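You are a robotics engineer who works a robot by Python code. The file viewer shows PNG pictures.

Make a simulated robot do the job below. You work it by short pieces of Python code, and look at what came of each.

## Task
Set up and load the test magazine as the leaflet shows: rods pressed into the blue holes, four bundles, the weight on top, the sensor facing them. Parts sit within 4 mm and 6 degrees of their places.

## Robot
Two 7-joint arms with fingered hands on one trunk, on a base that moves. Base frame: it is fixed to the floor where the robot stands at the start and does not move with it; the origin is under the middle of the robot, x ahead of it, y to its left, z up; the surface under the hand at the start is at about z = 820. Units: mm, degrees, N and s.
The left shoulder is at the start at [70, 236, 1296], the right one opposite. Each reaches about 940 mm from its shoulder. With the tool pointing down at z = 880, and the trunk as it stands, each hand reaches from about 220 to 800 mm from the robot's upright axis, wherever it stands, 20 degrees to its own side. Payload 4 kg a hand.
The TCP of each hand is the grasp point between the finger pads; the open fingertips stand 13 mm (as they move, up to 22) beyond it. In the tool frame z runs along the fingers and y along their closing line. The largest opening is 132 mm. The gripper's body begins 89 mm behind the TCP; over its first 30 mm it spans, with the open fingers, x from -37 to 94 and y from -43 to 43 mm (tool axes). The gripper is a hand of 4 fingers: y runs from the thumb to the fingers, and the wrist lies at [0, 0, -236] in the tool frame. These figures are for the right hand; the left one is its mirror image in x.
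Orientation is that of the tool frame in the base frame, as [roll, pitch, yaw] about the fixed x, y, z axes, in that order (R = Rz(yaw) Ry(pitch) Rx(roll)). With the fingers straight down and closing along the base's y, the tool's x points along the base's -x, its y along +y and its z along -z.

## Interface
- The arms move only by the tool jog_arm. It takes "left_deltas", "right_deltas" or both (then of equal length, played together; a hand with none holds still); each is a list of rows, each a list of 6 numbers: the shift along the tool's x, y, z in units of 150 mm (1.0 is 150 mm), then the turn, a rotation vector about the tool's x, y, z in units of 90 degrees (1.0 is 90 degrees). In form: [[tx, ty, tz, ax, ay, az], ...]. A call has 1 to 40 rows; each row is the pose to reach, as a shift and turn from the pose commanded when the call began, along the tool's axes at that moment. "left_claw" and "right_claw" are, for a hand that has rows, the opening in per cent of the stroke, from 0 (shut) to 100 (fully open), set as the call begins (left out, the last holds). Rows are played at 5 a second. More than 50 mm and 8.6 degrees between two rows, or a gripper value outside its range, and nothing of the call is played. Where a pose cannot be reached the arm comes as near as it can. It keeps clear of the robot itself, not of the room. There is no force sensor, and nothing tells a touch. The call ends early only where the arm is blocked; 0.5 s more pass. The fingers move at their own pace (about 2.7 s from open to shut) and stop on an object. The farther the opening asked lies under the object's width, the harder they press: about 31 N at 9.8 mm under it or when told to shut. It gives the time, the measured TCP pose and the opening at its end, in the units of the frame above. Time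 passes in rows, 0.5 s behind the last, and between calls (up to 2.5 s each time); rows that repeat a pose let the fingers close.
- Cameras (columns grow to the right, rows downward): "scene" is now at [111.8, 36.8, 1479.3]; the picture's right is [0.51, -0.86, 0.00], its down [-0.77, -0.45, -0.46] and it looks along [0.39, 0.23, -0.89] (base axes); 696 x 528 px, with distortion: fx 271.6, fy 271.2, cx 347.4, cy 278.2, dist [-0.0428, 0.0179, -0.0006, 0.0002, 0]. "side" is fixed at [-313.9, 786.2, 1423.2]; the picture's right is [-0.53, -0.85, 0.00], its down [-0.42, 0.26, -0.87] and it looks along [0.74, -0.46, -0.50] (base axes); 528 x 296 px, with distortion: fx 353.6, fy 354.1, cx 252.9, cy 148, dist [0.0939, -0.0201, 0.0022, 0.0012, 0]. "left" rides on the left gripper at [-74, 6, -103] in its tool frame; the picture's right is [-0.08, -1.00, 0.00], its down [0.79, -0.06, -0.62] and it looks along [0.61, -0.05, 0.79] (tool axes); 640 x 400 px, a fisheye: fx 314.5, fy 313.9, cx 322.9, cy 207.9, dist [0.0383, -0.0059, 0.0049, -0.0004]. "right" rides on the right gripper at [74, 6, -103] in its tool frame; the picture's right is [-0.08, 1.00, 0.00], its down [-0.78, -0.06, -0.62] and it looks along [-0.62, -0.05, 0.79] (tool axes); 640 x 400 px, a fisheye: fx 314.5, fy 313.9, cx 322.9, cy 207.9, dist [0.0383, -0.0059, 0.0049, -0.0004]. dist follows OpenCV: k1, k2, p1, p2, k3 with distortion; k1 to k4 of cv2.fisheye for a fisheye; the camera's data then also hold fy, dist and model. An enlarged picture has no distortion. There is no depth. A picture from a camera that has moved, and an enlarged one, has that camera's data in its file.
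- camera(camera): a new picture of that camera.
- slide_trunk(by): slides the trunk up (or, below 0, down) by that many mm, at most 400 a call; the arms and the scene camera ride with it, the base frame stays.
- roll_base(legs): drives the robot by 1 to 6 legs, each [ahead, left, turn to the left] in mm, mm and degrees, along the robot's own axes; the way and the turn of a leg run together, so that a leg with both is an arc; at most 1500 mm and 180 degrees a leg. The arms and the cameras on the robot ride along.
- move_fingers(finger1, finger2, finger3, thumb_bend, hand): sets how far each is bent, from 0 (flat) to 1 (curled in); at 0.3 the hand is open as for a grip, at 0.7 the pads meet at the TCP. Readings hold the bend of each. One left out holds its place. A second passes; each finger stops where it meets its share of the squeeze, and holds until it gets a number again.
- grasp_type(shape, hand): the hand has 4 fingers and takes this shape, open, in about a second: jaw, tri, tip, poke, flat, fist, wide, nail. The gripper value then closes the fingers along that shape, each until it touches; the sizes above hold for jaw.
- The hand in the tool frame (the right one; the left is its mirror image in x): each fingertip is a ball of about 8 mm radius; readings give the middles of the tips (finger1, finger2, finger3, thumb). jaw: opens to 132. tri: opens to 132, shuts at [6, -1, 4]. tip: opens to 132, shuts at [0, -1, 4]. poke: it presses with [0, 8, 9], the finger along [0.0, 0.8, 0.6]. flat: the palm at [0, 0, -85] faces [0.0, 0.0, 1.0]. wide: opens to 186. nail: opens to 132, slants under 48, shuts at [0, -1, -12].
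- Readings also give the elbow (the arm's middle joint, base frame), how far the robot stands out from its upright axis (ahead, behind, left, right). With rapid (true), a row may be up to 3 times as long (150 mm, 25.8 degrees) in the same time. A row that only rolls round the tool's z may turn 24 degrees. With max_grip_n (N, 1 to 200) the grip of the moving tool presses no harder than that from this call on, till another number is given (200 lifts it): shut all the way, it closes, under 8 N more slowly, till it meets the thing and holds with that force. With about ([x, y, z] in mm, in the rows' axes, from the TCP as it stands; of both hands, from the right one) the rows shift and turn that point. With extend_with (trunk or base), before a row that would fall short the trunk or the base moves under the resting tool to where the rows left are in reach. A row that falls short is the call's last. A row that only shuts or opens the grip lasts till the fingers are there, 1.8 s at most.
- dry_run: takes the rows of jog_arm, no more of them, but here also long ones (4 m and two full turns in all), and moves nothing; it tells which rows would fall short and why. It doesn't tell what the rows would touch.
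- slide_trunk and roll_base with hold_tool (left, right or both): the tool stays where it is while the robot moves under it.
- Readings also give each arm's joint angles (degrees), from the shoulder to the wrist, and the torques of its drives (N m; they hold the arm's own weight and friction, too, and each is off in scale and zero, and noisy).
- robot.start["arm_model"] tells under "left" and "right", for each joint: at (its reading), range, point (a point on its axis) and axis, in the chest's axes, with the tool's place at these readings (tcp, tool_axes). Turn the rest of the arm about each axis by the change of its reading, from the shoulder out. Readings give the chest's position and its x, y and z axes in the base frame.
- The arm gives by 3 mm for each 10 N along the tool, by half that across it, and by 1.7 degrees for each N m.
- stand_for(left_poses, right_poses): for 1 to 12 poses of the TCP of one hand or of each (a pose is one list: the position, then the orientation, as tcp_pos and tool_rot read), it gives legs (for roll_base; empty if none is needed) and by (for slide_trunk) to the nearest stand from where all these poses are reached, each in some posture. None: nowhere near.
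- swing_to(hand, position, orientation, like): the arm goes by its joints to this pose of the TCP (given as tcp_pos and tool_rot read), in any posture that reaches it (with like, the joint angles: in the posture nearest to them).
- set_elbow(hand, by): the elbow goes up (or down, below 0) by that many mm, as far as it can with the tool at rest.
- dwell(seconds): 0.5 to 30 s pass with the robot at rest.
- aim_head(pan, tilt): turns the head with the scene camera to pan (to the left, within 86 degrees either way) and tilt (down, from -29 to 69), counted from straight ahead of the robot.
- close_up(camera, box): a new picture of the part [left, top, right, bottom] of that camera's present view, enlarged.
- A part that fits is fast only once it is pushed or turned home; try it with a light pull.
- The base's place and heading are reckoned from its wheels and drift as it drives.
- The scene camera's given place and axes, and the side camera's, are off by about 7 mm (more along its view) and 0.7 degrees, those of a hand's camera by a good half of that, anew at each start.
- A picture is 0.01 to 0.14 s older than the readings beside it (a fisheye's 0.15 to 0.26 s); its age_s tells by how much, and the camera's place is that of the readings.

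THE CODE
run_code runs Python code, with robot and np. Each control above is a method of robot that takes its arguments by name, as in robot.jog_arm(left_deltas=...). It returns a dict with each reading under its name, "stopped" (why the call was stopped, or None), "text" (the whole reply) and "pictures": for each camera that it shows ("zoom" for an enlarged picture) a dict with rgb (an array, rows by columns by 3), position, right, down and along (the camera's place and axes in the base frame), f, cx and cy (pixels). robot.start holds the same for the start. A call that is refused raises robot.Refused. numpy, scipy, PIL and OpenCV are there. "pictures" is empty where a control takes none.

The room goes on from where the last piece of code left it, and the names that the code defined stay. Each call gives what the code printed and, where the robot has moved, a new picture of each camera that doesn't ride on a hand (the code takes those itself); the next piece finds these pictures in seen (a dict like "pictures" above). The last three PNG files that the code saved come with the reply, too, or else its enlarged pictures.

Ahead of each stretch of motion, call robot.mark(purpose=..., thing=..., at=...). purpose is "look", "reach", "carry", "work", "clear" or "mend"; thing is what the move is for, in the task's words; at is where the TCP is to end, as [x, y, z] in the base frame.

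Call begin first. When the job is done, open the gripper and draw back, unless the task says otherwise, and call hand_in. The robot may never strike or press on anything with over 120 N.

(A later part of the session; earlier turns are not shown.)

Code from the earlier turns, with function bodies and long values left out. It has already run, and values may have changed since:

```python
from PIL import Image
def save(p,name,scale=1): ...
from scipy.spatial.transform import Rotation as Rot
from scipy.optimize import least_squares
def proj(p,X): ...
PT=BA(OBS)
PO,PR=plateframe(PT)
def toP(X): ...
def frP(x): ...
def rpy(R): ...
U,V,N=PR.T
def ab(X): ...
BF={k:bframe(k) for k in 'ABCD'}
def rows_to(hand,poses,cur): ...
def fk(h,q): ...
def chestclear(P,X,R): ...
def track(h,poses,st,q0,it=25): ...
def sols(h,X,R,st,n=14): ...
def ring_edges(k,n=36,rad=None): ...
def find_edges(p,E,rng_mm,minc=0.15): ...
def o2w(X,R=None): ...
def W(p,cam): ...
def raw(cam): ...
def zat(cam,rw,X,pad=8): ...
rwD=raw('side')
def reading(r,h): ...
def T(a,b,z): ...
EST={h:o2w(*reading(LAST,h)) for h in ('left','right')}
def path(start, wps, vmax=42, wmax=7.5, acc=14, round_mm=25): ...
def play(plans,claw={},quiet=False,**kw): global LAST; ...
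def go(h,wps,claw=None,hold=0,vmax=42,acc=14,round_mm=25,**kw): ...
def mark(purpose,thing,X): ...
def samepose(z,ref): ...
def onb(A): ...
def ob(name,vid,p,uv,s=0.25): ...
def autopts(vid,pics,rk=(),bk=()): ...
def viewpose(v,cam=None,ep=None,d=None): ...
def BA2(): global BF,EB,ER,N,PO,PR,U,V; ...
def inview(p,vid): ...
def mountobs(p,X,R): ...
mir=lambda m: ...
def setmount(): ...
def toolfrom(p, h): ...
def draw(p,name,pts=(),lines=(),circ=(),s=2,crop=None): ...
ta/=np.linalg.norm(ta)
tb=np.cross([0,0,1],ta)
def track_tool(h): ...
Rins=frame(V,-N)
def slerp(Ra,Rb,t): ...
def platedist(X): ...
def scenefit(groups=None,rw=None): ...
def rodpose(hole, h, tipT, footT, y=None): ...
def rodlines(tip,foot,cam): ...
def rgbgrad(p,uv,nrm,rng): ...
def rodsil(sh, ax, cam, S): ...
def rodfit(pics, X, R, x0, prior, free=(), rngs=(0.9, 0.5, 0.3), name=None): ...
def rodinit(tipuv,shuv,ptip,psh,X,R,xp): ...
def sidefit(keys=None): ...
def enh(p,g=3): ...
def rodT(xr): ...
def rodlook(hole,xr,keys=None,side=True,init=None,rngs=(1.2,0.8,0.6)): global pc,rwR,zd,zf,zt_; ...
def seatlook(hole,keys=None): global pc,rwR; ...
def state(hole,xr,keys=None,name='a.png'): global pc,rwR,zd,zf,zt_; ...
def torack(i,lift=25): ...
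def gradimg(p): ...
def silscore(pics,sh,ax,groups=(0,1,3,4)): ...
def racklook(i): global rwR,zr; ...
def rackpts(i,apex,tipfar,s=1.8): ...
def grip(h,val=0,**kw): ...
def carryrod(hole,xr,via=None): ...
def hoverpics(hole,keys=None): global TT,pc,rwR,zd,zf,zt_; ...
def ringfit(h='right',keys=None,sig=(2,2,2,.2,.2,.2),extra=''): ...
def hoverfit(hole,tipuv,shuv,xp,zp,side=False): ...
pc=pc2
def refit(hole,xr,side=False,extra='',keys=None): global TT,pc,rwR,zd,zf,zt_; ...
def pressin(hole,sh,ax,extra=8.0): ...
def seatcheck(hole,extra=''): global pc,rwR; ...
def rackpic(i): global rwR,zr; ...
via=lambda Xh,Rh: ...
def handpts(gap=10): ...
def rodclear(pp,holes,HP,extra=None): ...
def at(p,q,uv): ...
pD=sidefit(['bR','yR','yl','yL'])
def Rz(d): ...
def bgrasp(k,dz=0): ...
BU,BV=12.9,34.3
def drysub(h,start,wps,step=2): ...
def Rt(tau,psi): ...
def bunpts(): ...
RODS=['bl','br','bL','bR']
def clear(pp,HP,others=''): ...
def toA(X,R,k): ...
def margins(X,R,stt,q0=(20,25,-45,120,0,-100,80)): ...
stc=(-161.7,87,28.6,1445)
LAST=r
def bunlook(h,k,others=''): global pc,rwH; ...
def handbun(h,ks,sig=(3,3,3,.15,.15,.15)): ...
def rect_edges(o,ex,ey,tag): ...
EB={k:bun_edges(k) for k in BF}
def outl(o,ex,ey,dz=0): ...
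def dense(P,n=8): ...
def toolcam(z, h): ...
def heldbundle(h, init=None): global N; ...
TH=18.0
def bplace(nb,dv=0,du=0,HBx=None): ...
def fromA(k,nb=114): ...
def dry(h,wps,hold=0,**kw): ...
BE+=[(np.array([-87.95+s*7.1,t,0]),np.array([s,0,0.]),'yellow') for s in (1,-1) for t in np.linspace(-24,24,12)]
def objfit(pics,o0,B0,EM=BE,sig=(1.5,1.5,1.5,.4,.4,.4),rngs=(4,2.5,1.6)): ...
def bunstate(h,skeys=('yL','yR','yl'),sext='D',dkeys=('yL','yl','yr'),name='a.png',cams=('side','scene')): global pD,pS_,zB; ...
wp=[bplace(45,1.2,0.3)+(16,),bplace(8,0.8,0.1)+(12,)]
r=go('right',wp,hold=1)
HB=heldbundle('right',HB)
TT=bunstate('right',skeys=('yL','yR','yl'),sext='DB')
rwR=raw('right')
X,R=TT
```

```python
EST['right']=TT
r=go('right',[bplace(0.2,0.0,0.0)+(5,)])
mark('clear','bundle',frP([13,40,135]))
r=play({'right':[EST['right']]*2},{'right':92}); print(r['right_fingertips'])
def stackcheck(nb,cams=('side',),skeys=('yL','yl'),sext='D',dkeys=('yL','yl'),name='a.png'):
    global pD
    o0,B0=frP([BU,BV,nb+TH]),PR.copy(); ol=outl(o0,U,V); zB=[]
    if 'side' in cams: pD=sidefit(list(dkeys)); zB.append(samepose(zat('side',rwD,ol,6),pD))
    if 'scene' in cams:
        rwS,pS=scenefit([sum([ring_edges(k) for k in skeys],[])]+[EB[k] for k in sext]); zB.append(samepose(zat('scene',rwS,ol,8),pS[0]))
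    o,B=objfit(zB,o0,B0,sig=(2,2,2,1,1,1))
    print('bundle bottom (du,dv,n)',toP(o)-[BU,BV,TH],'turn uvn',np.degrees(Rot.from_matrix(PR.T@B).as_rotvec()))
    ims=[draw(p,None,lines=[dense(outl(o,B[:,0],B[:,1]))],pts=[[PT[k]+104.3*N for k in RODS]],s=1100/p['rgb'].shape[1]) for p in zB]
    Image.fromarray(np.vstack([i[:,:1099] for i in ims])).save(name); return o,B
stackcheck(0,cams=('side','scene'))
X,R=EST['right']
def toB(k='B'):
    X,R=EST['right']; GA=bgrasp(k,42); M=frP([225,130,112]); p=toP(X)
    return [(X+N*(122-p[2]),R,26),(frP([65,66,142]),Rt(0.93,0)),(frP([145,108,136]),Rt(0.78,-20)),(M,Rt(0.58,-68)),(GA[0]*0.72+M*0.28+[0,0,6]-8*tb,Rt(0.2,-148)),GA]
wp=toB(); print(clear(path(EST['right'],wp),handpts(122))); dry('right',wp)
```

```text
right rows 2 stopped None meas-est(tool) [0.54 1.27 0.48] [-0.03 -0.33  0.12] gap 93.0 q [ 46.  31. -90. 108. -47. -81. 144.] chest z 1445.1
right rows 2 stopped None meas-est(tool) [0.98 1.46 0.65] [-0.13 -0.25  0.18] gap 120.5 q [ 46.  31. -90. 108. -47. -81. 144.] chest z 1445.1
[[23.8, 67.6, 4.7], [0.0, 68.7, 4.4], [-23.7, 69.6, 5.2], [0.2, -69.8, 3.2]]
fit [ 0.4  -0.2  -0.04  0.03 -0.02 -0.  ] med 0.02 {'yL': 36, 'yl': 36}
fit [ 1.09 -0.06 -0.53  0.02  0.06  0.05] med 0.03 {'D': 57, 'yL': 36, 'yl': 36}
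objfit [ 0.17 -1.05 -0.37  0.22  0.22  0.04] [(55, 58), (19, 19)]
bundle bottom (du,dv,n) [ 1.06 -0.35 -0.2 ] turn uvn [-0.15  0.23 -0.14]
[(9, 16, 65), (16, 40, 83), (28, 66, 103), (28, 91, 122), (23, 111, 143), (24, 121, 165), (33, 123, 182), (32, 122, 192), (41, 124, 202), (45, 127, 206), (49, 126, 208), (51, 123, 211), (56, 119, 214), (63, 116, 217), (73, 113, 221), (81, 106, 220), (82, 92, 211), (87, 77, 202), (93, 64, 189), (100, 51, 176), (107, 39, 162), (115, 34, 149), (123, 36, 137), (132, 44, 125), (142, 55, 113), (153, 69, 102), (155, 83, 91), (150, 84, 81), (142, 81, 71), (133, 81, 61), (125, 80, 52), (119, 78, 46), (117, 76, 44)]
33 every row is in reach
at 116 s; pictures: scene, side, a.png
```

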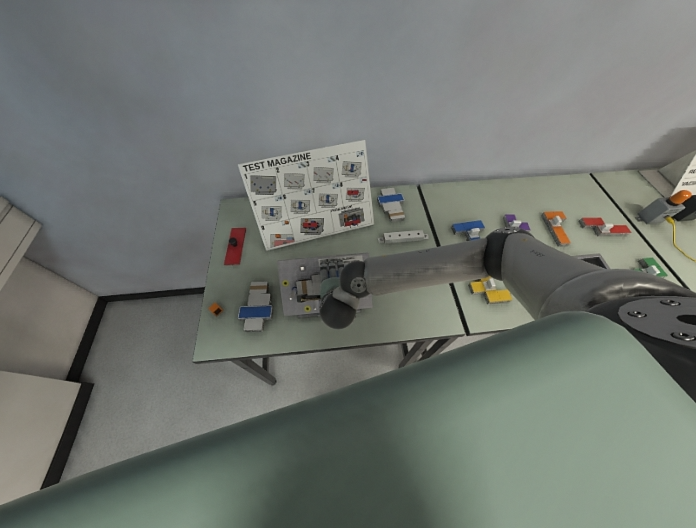

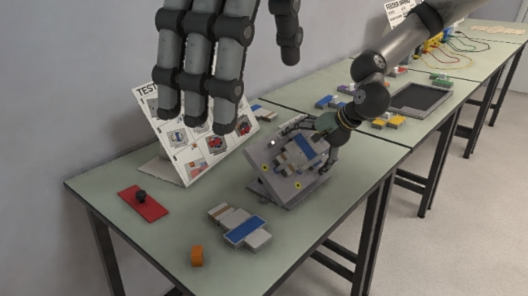

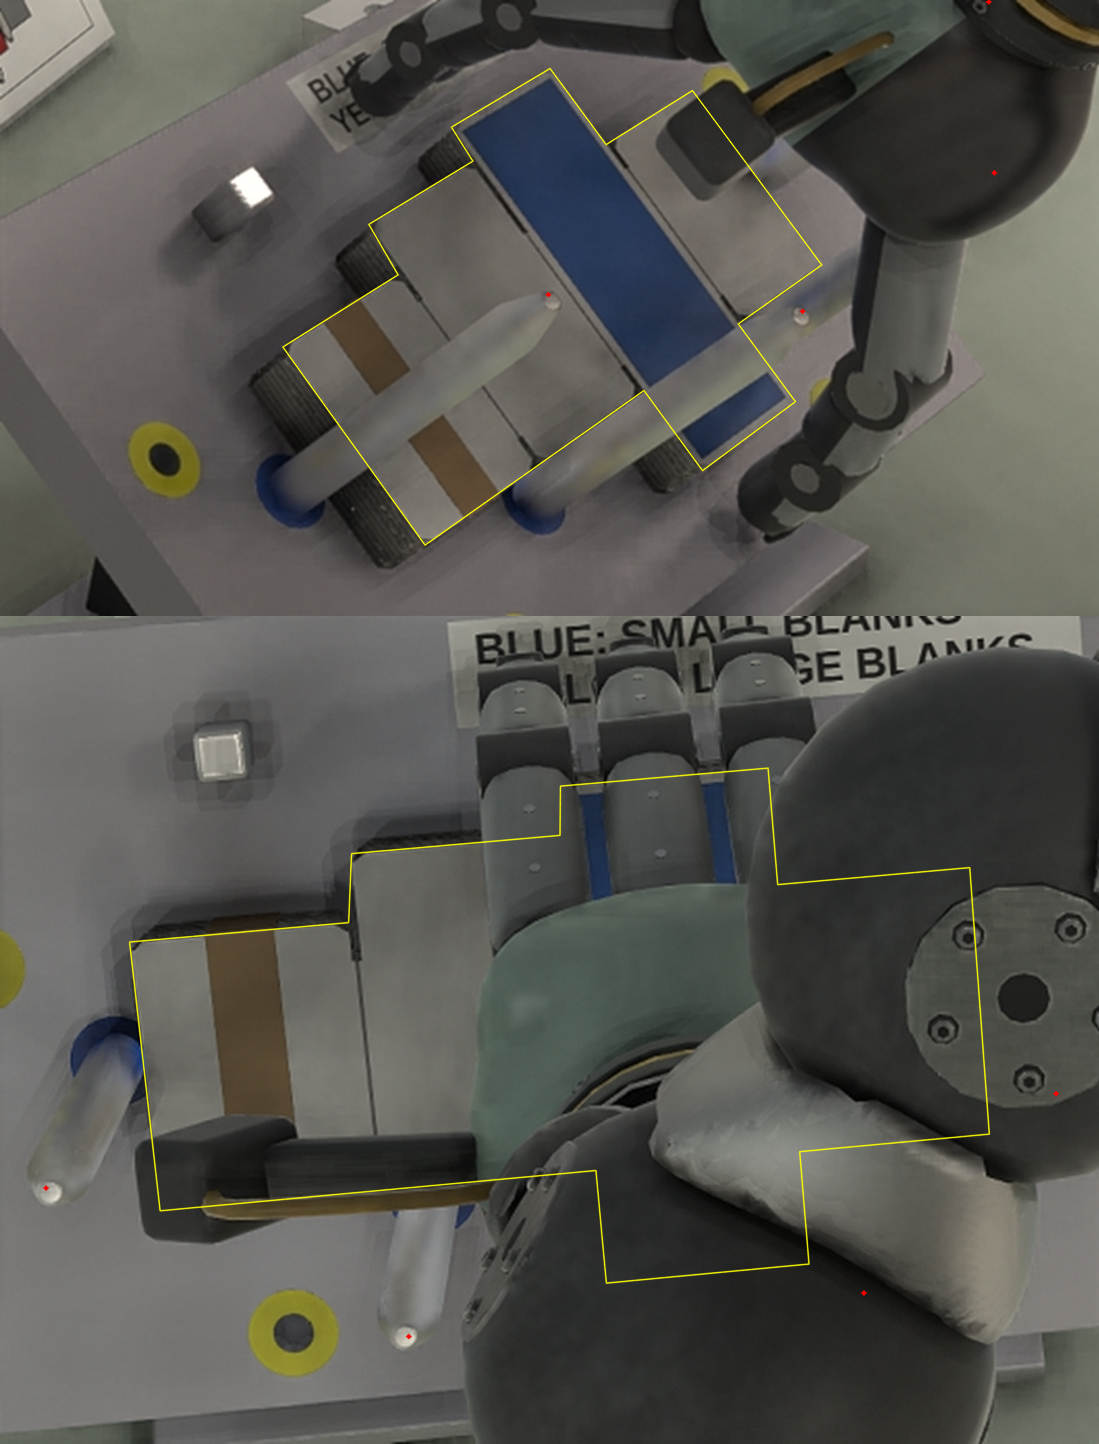

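```python
ONTABLE='BCD'
wp=toB(); wp=wp[:-1]+[bgrasp('B',36),bgrasp('B',7)+(14,)]
assert dry('right',wp)
mark('reach','bundle',bgrasp('B')[0])
r=go('right',wp,claw=96,hold=2)
def graspcheck(h,k):
    TT=bunlook(h,k); X,R=TT; G=bgrasp(k); print('bundle in tool',R.T@(BF[k][0]-X),np.degrees(Rot.from_matrix(G[1].T@R).as_rotvec()))
    o,ey=BF[k]; ex=np.cross(ey,[0,0,1])
    draw(pc,'a.png',lines=[dense(outl(o,ex,ey))],circ=[(X+R@np.array(f),8) for f in LAST[h+'_fingertips']],s=1.6); return TT
TT=graspcheck('right','B')
```

```text
34 every row is in reach
right rows 36 stopped None meas-est(tool) [-1.86  0.89  0.34] [ 0.    0.4  -0.07] gap 125.1 q [ 17.   1.   7.  71.  40. -88. 149.] chest z 1445.0
fit [-0.67 -0.61  0.21 -0.01  0.03 -0.04] med 0.01 {'B': 44}
tool-est [-1.91  0.23 -0.16] [-0.    0.3  -0.06]
bundle in tool [ 1.89 -0.23  5.17] [-0.    0.3  -0.06]
at 123 s; pictures: scene, side, a.png
```

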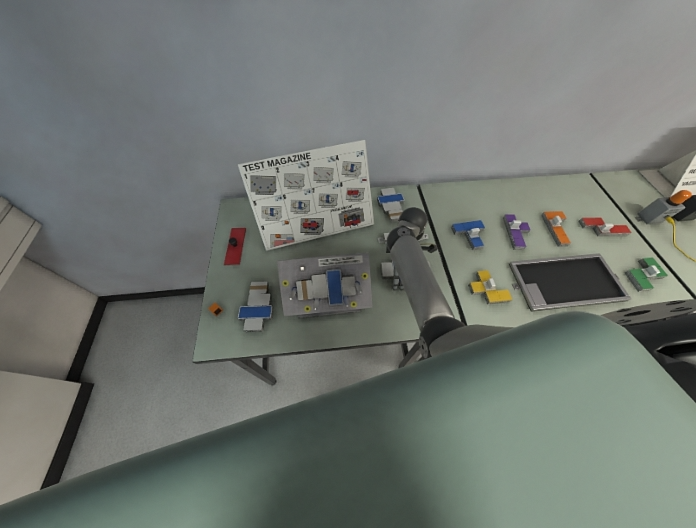

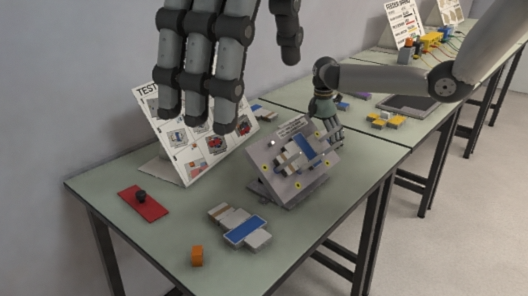

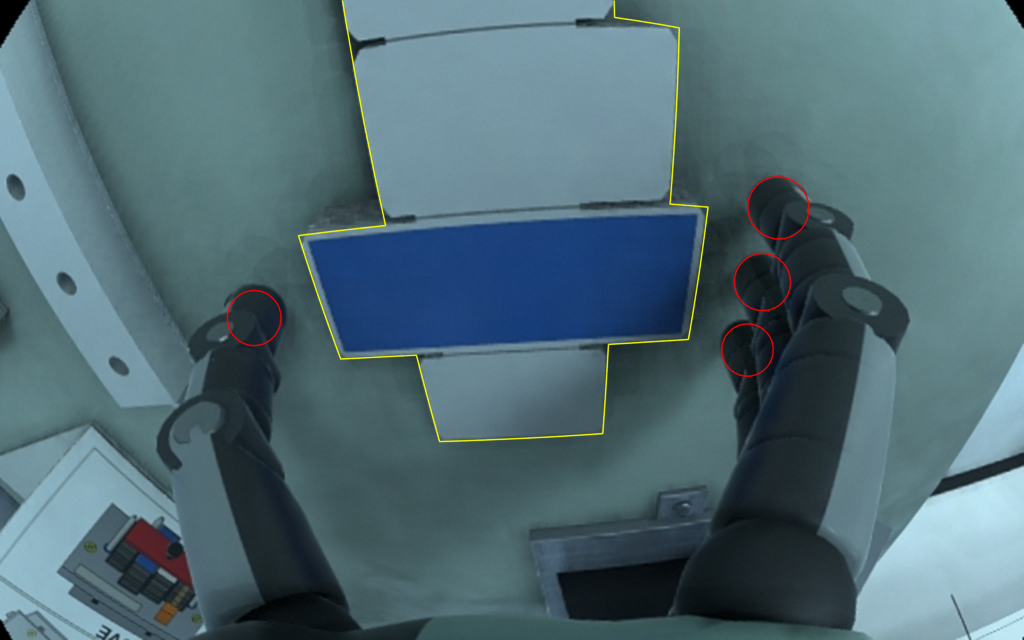

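```python
def takebundle(h,k,dx=0.7):
    EST[h]=TT; G=bgrasp(k); G=(G[0]+G[1]@[dx,0.6,0],G[1])
    r=go(h,[G+(5,)])
    r=play({h:[EST[h]]*5},{h:68}); print(r[h+'_fingertips'])
    HB=heldbundle(h); rw=toolcam(raw(h),h)
    draw(rw,'a.png',lines=[dense(outl(HB[0],HB[1][:,0],HB[1][:,1]))],circ=[(np.array(f),8) for f in r[h+'_fingertips']],s=1.6); return HB
HB=takebundle('right','B')
wp=fromA('B'); dry('right',wp)
```

```text
right rows 2 stopped None meas-est(tool) [ 0.69  0.01 -0.04] [-0.    0.1   0.03] gap 125.1 q [ 18.   0.   9.  70.  39. -86. 148.] chest z 1445.0
right rows 5 stopped None meas-est(tool) [ 0.58 -0.43  0.36] [ 0.    0.1  -0.07] gap 93.3 q [ 18.   0.  10.  70.  39. -86. 148.] chest z 1445.0
[[23.6, 49.3, 6.0], [-0.1, 55.9, 4.8], [-22.4, 55.7, 4.9], [-0.2, -59.9, 3.6]]
fit [ 2.46  0.18  1.06  0.01 -0.11 -0.76] med 0.01 {'T': 44}
held [-2.15 -1.17 -2.41] turn [-0.01  0.11  0.76]
31 right hand would fall short: row 28 (row 28: joint 6 at its end (1 is at the shoulder); short by 34.0 mm and 305.0 degrees; another posture of the arm reaches the last pose; with extend_with the robot looks for a place from which the rows are in reach)
at 126 s; pictures: scene, side, a.png
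```

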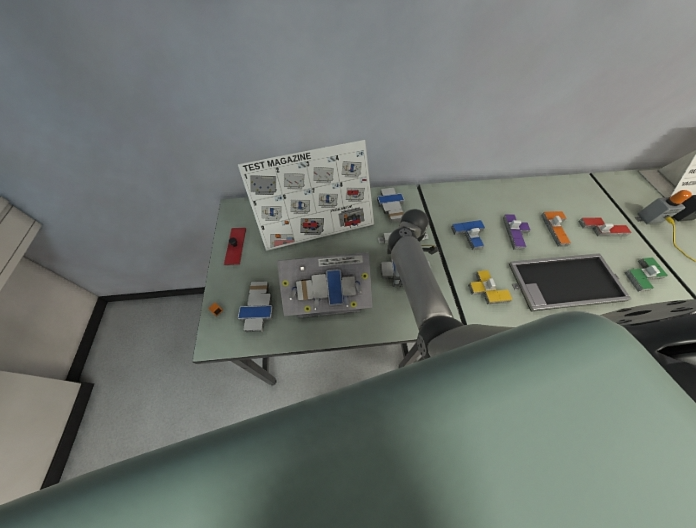

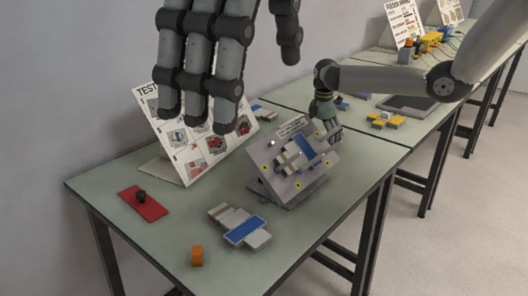

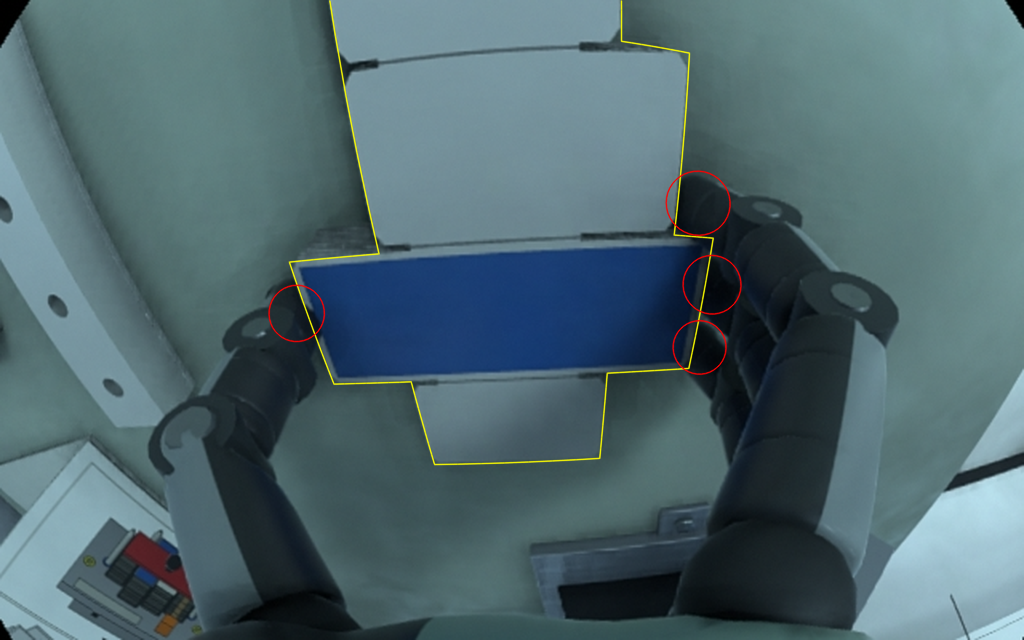

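```python
def rows_to(hand,poses,cur):
    X0,R0=cur; out=[]; prev=np.zeros(3)
    for X,R in poses:
        v=Rot.from_matrix(R0.T@R).as_rotvec(); a=np.linalg.norm(v)
        if a>1e-6:
            w=v/a*(a-2*np.pi)
            if np.linalg.norm(w-prev)<np.linalg.norm(v-prev): v=w
        prev=v; out.append([float(x) for x in np.r_[R0.T@(X-X0)/150,v/(np.pi/2)]])
    return out
def droop(HB,deg=-1.3): return HB[0]+[0.4,-0.4,0],Rot.from_euler('yz',[deg,0.25],degrees=True).as_matrix()@HB[1]
HB=droop(HB); wp=fromA('B'); wp[-1]=bplace(113,3,0.8)+(10,)
assert dry('right',wp)
mark('carry','bundle',bplace(18)[0])
r=go('right',wp,hold=3); print(r['right_fingertips'])
HB=heldbundle('right',HB)
TT=bunstate('right',skeys=('yL','yR'),sext='D')
```

```text
31 every row is in reach
right rows 34 stopped None meas-est(tool) [ 0.6  -0.1  -2.92] [ 0.05 -0.21  0.18] gap 93.3 q [  16.   29.  -57.  128.  -46. -102.  116.] chest z 1446.3
[[23.6, 49.3, 6.0], [-0.1, 55.9, 4.8], [-22.4, 55.7, 4.9], [0.5, -61.5, 3.5]]
fit [-2.06 -0.24 -1.12 -0.24  0.99  0.04] med 0.02 {'T': 43}
held [-1.48 -1.72 -2.6 ] turn [ 0.22 -2.18  0.96]
fit [ 0.48 -0.49 -0.16  0.02 -0.01  0.02] med 0.03 {'yL': 36, 'yl': 36, 'yr': 36}
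fit [ 0.69 -0.34 -0.55  0.04  0.04  0.03] med 0.04 {'D': 44, 'yL': 36, 'yR': 36}
objfit [ 1.17 -2.05 -0.6   0.17  0.22  0.1 ] [(64, 66), (21, 21)]
bundle bottom (du,dv,n) [  1.84   3.17 114.76] turn uvn [-0.5  -1.   -0.21]
tool-est [-1.29  0.29 -1.58] [ 0.27 -0.01  0.26]
at 133 s; pictures: scene, side, a.png
```

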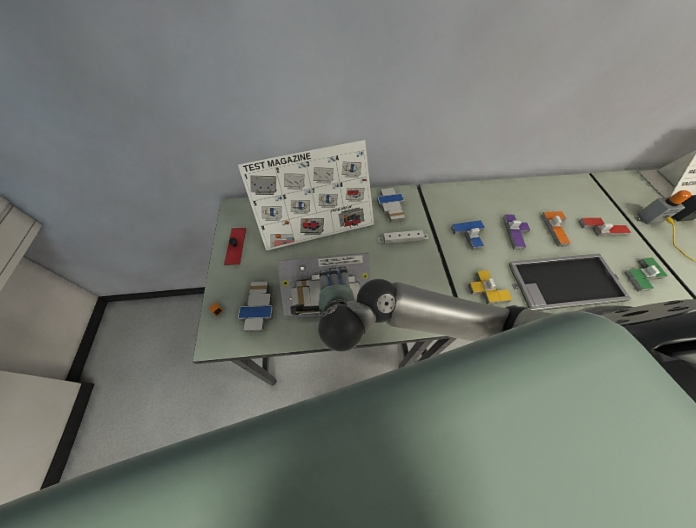

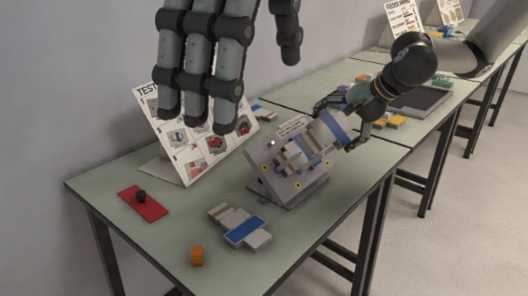

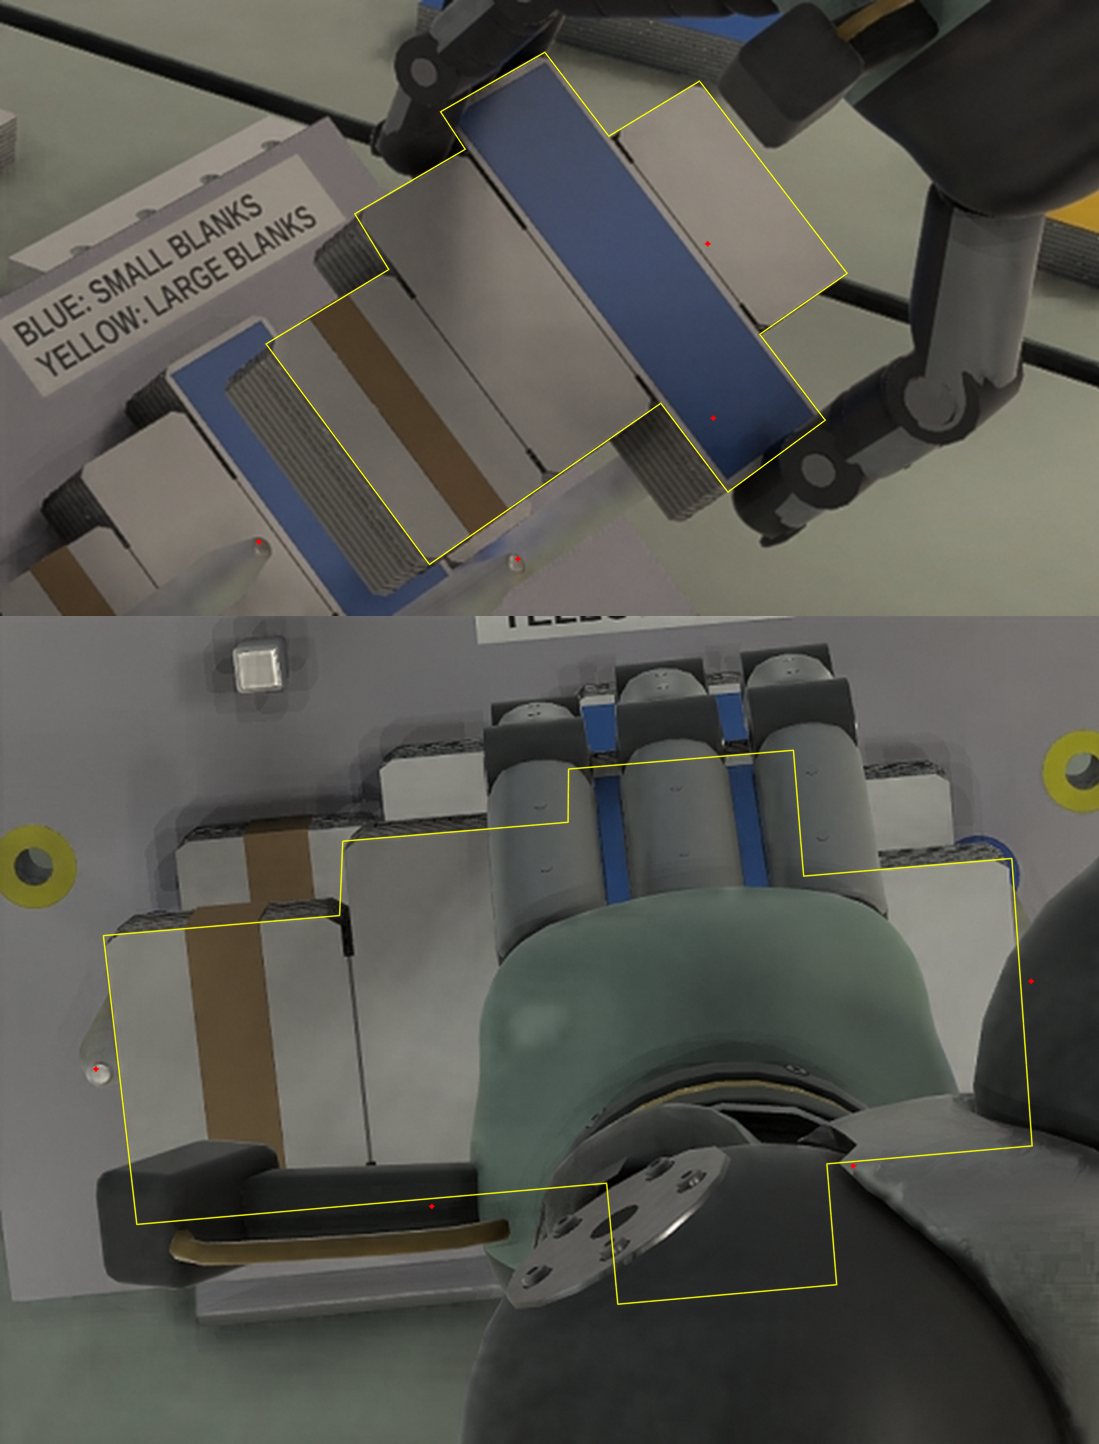

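```python
EST['right']=TT
wp=[bplace(108,1.2,0.2)+(5,),bplace(80,1.0,0.2)+(8,),bplace(22,0.0,0.1)+(15,)]
assert dry('right',wp)
r=go('right',wp,hold=1); print(r['right_fingertips'])
HB=heldbundle('right',HB)
TT=bunstate('right',skeys=('yL','yl'),sext='D',dkeys=('yL','yl'))
```

```text
10 every row is in reach
right rows 11 stopped None meas-est(tool) [-0.51  0.63  0.81] [-0.01 -0.16 -0.17] gap 93.3 q [ 43.  32. -85. 112. -48. -84. 142.] chest z 1445.6
[[23.6, 49.3, 6.0], [-0.1, 55.9, 4.8], [-23.9, 55.1, 5.4], [0.5, -61.5, 3.5]]
fit [-0.19 -0.55 -0.23 -0.2   0.09 -0.16] med 0.01 {'T': 43}
held [-1.44 -1.74 -2.53] turn [ 0.42 -2.27  1.12]
fit [ 0.41 -0.24 -0.04  0.03 -0.02 -0.01] med 0.02 {'yL': 36, 'yl': 36}
fit [ 1.21 -0.04 -0.6   0.02  0.06  0.05] med 0.03 {'D': 57, 'yL': 36, 'yl': 36}
objfit [-0.37  0.11 -0.09  0.19  0.09 -0.01] [(55, 57), (20, 20)]
bundle bottom (du,dv,n) [ 0.14  0.26 20.52] turn uvn [-0.23 -0.12 -0.2 ]
tool-est [-0.14  0.27  1.41] [ 0.03 -0.02  0.04]
at 136 s; pictures: scene, side, a.png
```

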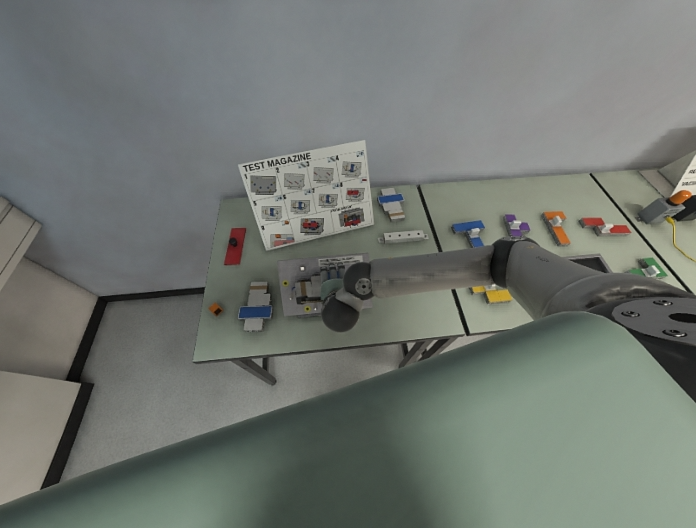

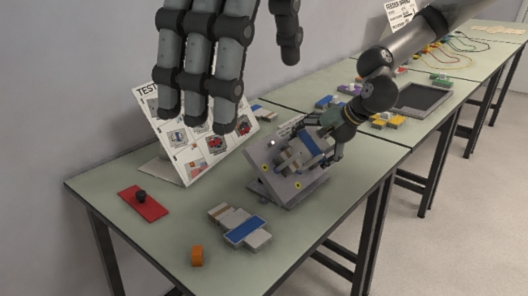

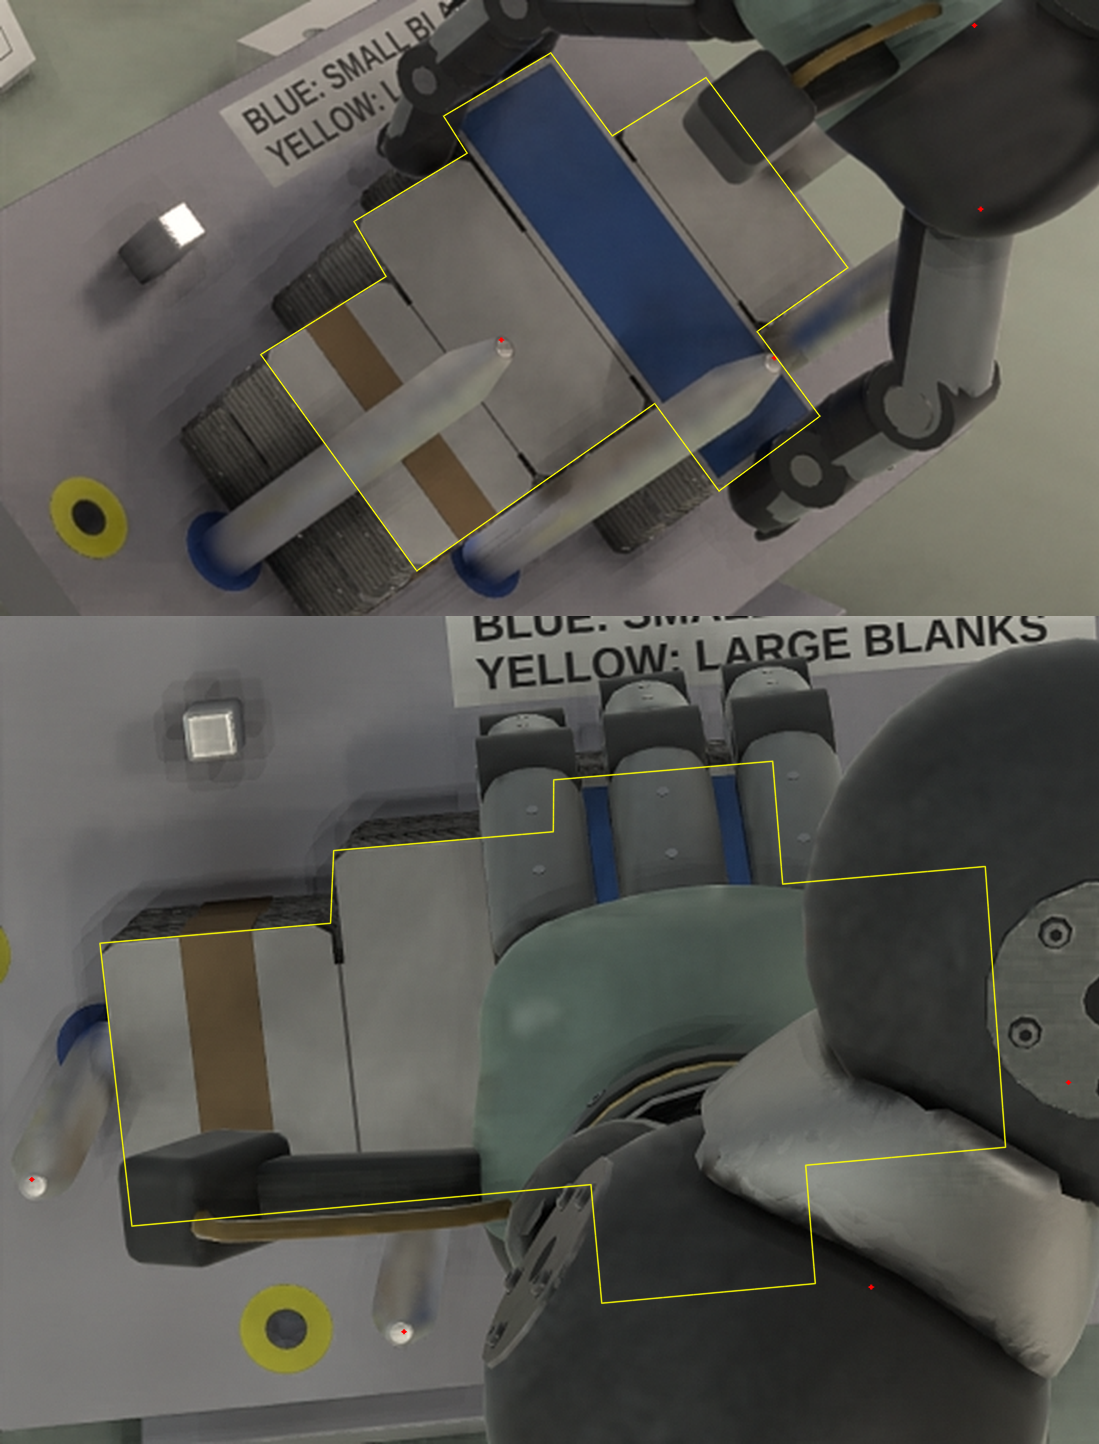

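```python
EST['right']=TT
r=go('right',[bplace(17.8,-0.4,0.1)+(5,)])
mark('clear','bundle',frP([13,40,135]))
r=play({'right':[EST['right']]*2},{'right':92}); print(r['right_fingertips'])
stackcheck(18,cams=('side','scene'))
rwL=raw('left'); save(rwL,'b.png',1.6)
XL,RL_=toolfrom(W(rwL,'left'),'left'); X2,R2=o2w(*reading(LAST,'left')); print(ab(XL),XL,X2,rpy(RL_)); EST['left']=((XL+X2)/2,slerp(RL_,R2,0.5))
def psi(R): return np.degrees(np.arctan2(R[:,1]@tb,R[:,1]@ta))
print(psi(EST['left'][1]),psi(bgrasp('D')[1]))
HB0=(np.array([0,0,-2.]),np.diag([-1.,1,-1])); GD_=bgrasp('D',40); X0,R0l=EST['left']
def fromD(nb=113,HBx=None):
    G,R=bgrasp('D'); M=frP([-205,70,120])
    return [(G+[0,0,25],R,16),(G*0.7+M*0.3+[0,0,30]+10*tb,Rt(0.25,-75)),(M,Rt(0.7,-35)),(frP([-110,55,146]),Rt(0.92,-6)),(frP([-30,42,144]),Rins),bplace(nb+6,3,HBx=HBx),bplace(nb,2,HBx=HBx)+(10,)]
for mids in ((40,-30),(160,220)):
    out=[(X0*0.68+GD_[0]*0.32+[0,0,20],Rt(0,mids[0])),(X0*0.3+GD_[0]*0.7+[0,0,20],Rt(0,mids[1])),GD_]
    print(mids,end=' '); dry('left',out); drysub('left',EST['left'],out+[bgrasp('D')]+fromD(HBx=HB0)+[bplace(36,HBx=HB0)],2)
    o=track('left',path(EST['left'],out+[bgrasp('D')]+fromD(HBx=HB0)),stc,np.array(LAST['left_joint angles']),6); print([(x[0].round().tolist(),round(x[1])) for x in o[3::6]+o[-1:]])
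```

```text
right rows 1 stopped None meas-est(tool) [ 0.47  0.05 -0.71] [-0.2  -0.07 -0.37] gap 93.3 q [ 45.  32. -89. 112. -47. -83. 143.] chest z 1445.6
right rows 2 stopped None meas-est(tool) [ 0.16 -0.06 -1.08] [-0.2  -0.07 -0.37] gap 122.0 q [ 45.  32. -89. 112. -47. -83. 143.] chest z 1445.6
[[23.6, 69.1, 5.2], [0.4, 69.1, 5.0], [-23.0, 69.5, 5.0], [-0.1, -70.7, 4.0]]
fit [ 0.37 -0.19  0.01  0.03 -0.02 -0.01] med 0.02 {'yL': 36, 'yl': 36}
fit [ 1.08 -0.18 -0.59  0.03  0.05  0.06] med 0.03 {'D': 57, 'yL': 36, 'yl': 36}
objfit [-0.13 -0.72 -0.64  0.07  0.2   0.16] [(57, 59), (17, 20)]
bundle bottom (du,dv,n) [ 0.66 -0.67 17.73] turn uvn [-0.17  0.2   0.04]
[110.73 634.41] [ -75.34  639.58 1324.43] [ -73.64  640.8  1324.3 ] [-179.88   -0.17 -151.52]
101.91213678453592 -93.85825787961974
(40, -30) 29 left hand would fall short: row 9, 10, 11, 12, 13, 14, 15, 16, 17, 18, 19, 20, 21, 22, 23, 24, 25, 26, 27, 28, 29 (row 9: joint 2, 7 at its end (1 is at the shoulder); short by 10.0 mm and 4.0 degrees; another posture of the arm reaches the last pose; with extend_with the robot looks for a place from which the rows are in reach)
26 left hand would fall short: row 5, 6, 7, 8, 9, 10, 11, 12, 13, 14, 15, 16, 17, 18, 19, 20, 21, 22, 23, 24, 25, 26 (row 5: joint 2, 7 at its end (1 is at the shoulder); short by 37.0 mm and 13.0 degrees; the last pose is in reach with the trunk moved by -250.0 mm; with extend_with the robot looks for a place from which the rows are in reach)
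[([2.0, 131.0, -0.0, 128.0, -62.0, 32.0, -156.0], 0), ([-23.0, 142.0, 6.0, 129.0, -40.0, 21.0, -172.0], 19), ([-48.0, 147.0, 8.0, 117.0, -19.0, 18.0, -172.0], 108), ([-66.0, 147.0, -5.0, 98.0, 11.0, 25.0, -172.0], 305), ([-66.0, 147.0, -32.0, 66.0, 78.0, 24.0, -172.0], 623), ([-66.0, 147.0, -30.0, 92.0, 63.0, 8.0, -172.0], 502), ([-65.0, 147.0, 23.0, 127.0, -19.0, -38.0, -172.0], 229), ([-66.0, 147.0, 36.0, 141.0, -84.0, -71.0, -5.0], 643), ([-66.0, 146.0, 62.0, 144.0, -52.0, -84.0, -170.0], 469)]
(160, 220) 25 left hand would fall short: row 18, 19, 20, 21, 22, 23, 24, 25 (row 18: joint 1, 2 at its end (1 is at the shoulder); short by 14.0 mm and 3.0 degrees; another posture of the arm reaches the last pose; with extend_with the robot looks for a place from which the rows are in reach)
24 left hand would fall short: row 9, 10, 11, 12, 13, 14, 15, 16, 17, 18, 19, 20, 21, 22, 23, 24 (row 9: joint 1, 2 at its end (1 is at the shoulder); short by 28.0 mm and 7.0 degrees; the last pose is in reach with the trunk moved by -250.0 mm; with extend_with the robot looks for a place from which the rows are in reach)
[([0.0, 129.0, 2.0, 128.0, -65.0, 31.0, -112.0], 0), ([-32.0, 130.0, 21.0, 127.0, -56.0, 16.0, -52.0], 0), ([-65.0, 144.0, 36.0, 113.0, -47.0, 5.0, 1.0], 0), ([-66.0, 147.0, 35.0, 95.0, -34.0, 2.0, 51.0], 264), ([-66.0, 147.0, 35.0, 100.0, -31.0, -7.0, 73.0], 257), ([-66.0, 147.0, 40.0, 122.0, -36.0, -32.0, 122.0], 120), ([-66.0, 147.0, 59.0, 137.0, -84.0, -44.0, 172.0], 348), ([-66.0, 147.0, 59.0, 135.0, -84.0, -42.0, 172.0], 412)]
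at 138 s; pictures: scene, side, a.png, b.png
```

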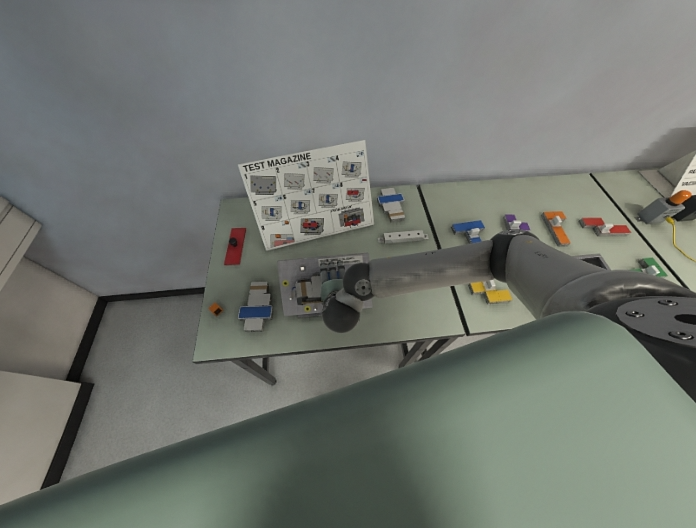

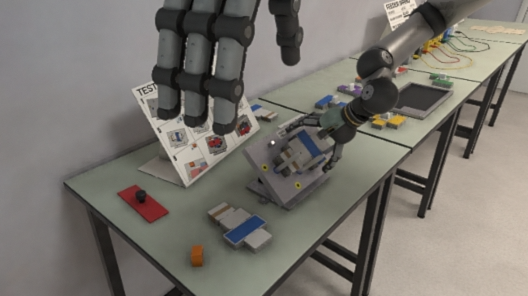

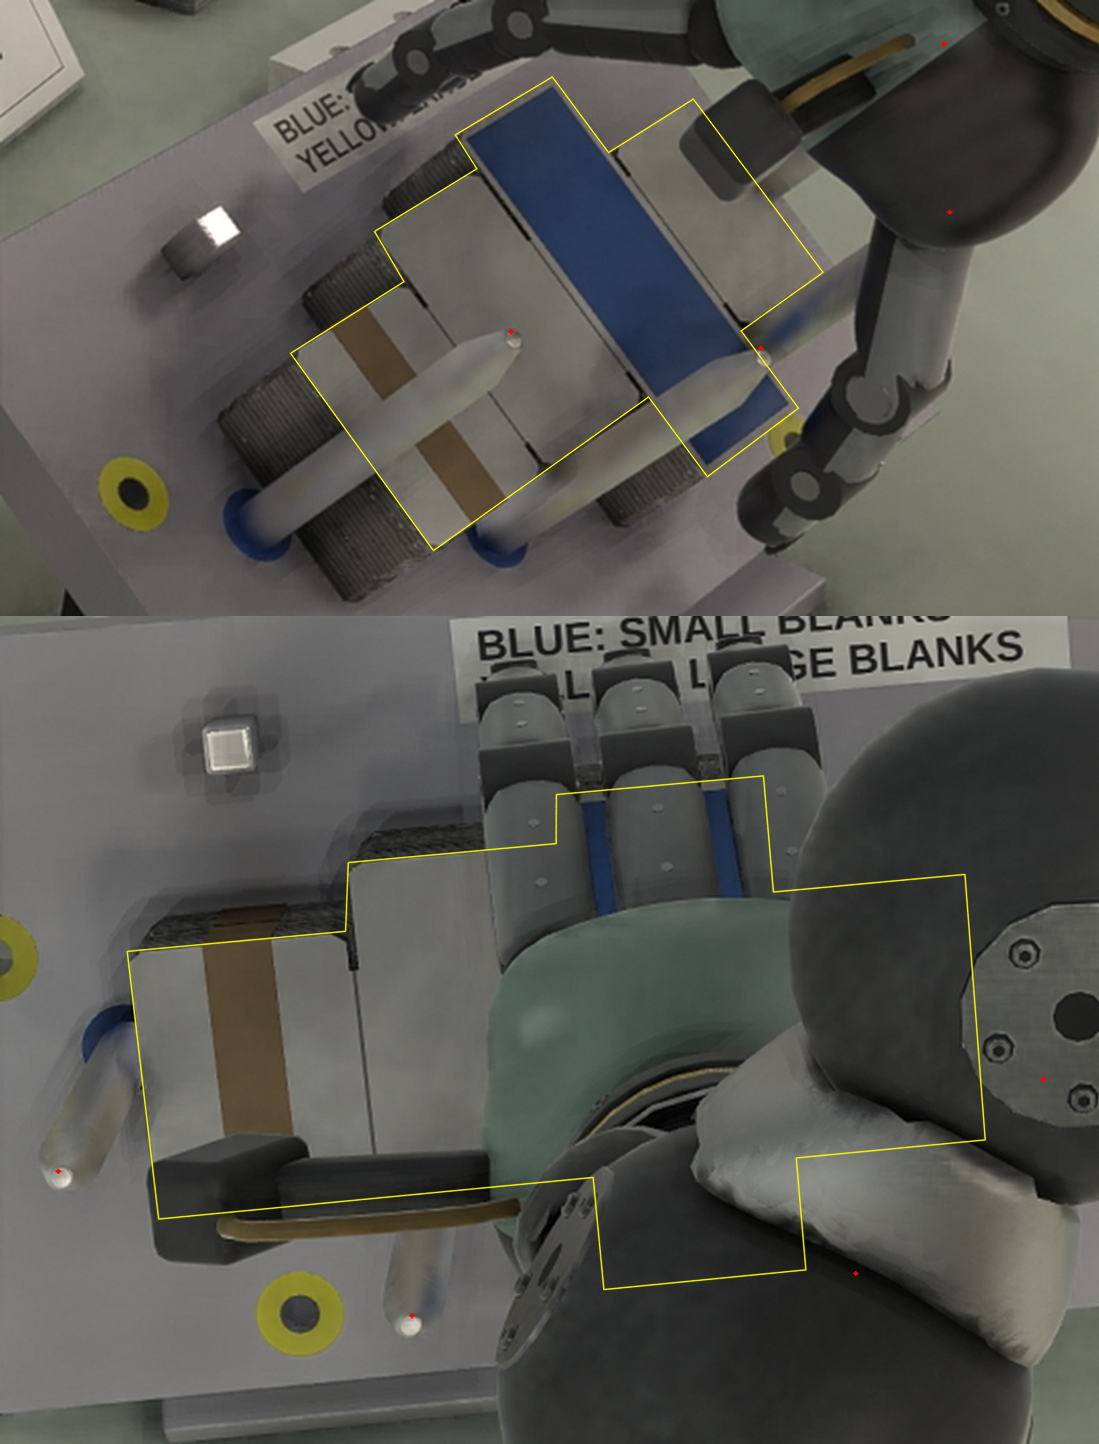

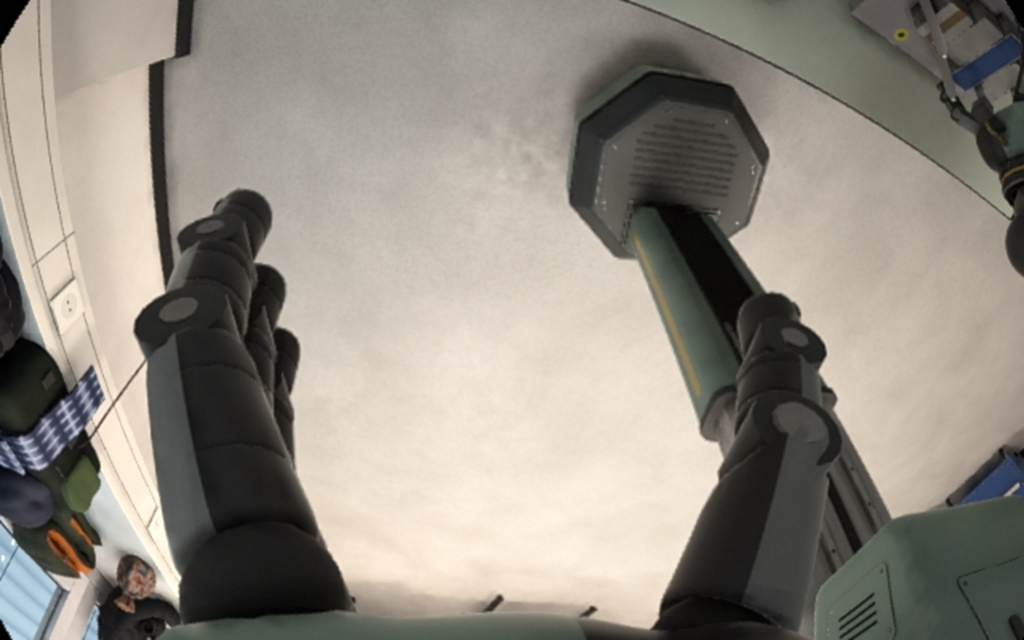

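```python
ql=np.array(LAST['left_joint angles']); Rb=Rz(28.6)
def swingsim(h,qa,qb,stt):
    P=[]
    for t in np.linspace(0,1,21):
        x,r_,Pj,_=fk(h,qa+(qb-qa)*t); P.append((Rb@x+[stt[0],stt[1],stt[3]],chestclear(Pj,x,r_).min(),Rb@Pj[3]+[stt[0],stt[1],stt[3]]))
    X=np.array([p[0] for p in P]); d=X[-1]-X[0]; t=np.clip((X-X[0])@d/(d@d),0,1); dev=np.linalg.norm(X-X[0]-t[:,None]*d,axis=1)
    return X,dev.max(),min(p[1] for p in P),np.array([p[2] for p in P])
for nm,tg in [('Dhover',(bgrasp('D',70)[0],bgrasp('D')[1])),('high',(T(320,450,980),Rt(0.2,-90))),('high2',(T(300,500,1050),Rt(0.4,-90)))]:
    for s_ in sols('left',*tg,stc,16)[:5]:
        Xs,dev,cl,El=swingsim('left',ql,s_[0],stc)
        print(nm,s_[0].round(),'mg',round(s_[1]),'dev',round(dev),'cl',round(cl),[np.r_[ab(x),x[2]].round().tolist() for x in Xs[[5,10,15,18]]])
```

```text
Dhover [  78.   23. -115.   79.  -59.   -5.   40.] mg 25 dev 81 cl 166 [[153.0, 642.0, 1197.0], [227.0, 546.0, 1052.0], [283.0, 422.0, 948.0], [319.0, 388.0, 912.0]]
Dhover [  13.   -2.  -12.   85.    7.  -99. -101.] mg 16 dev 307 cl 37 [[319.0, 658.0, 1278.0], [443.0, 707.0, 1224.0], [444.0, 667.0, 1046.0], [400.0, 527.0, 937.0]]
Dhover [  16.    0.  -20.   83.   35. -100. -121.] mg 15 dev 339 cl 42 [[340.0, 657.0, 1294.0], [461.0, 728.0, 1257.0], [447.0, 699.0, 1062.0], [399.0, 544.0, 940.0]]
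Dhover [  15.   -6.    1.   83.  -36. -100.  -70.] mg 15 dev 270 cl 27 [[288.0, 675.0, 1270.0], [402.0, 708.0, 1187.0], [421.0, 641.0, 1021.0], [392.0, 509.0, 931.0]]
high [  81.   44. -107.  103.  -63.  -16.   44.] mg 21 dev 76 cl 204 [[134.0, 649.0, 1218.0], [198.0, 586.0, 1102.0], [262.0, 491.0, 1020.0], [295.0, 456.0, 990.0]]
high [   7.    5.  -10.  107.   25. -106. -116.] mg 9 dev 290 cl 61 [[322.0, 622.0, 1282.0], [439.0, 658.0, 1284.0], [416.0, 674.0, 1144.0], [361.0, 571.0, 1026.0]]
high2 [  87.   60. -105.  117.  -63.  -20.   41.] mg 21 dev 73 cl 215 [[122.0, 654.0, 1235.0], [178.0, 610.0, 1141.0], [244.0, 538.0, 1078.0], [278.0, 507.0, 1057.0]]
high2 [-60. 137.  27. 119. -34. -11.  52.] mg 6 dev 62 cl 198 [[167.0, 641.0, 1279.0], [230.0, 621.0, 1213.0], [277.0, 572.0, 1133.0], [294.0, 531.0, 1083.0]]
high2 [   5.   -5.   11.  120.    2. -109. -115.] mg 6 dev 273 cl 34 [[313.0, 599.0, 1290.0], [424.0, 621.0, 1328.0], [397.0, 668.0, 1224.0], [342.0, 600.0, 1106.0]]
at 138 s; pictures: none, as the robot has not moved
```

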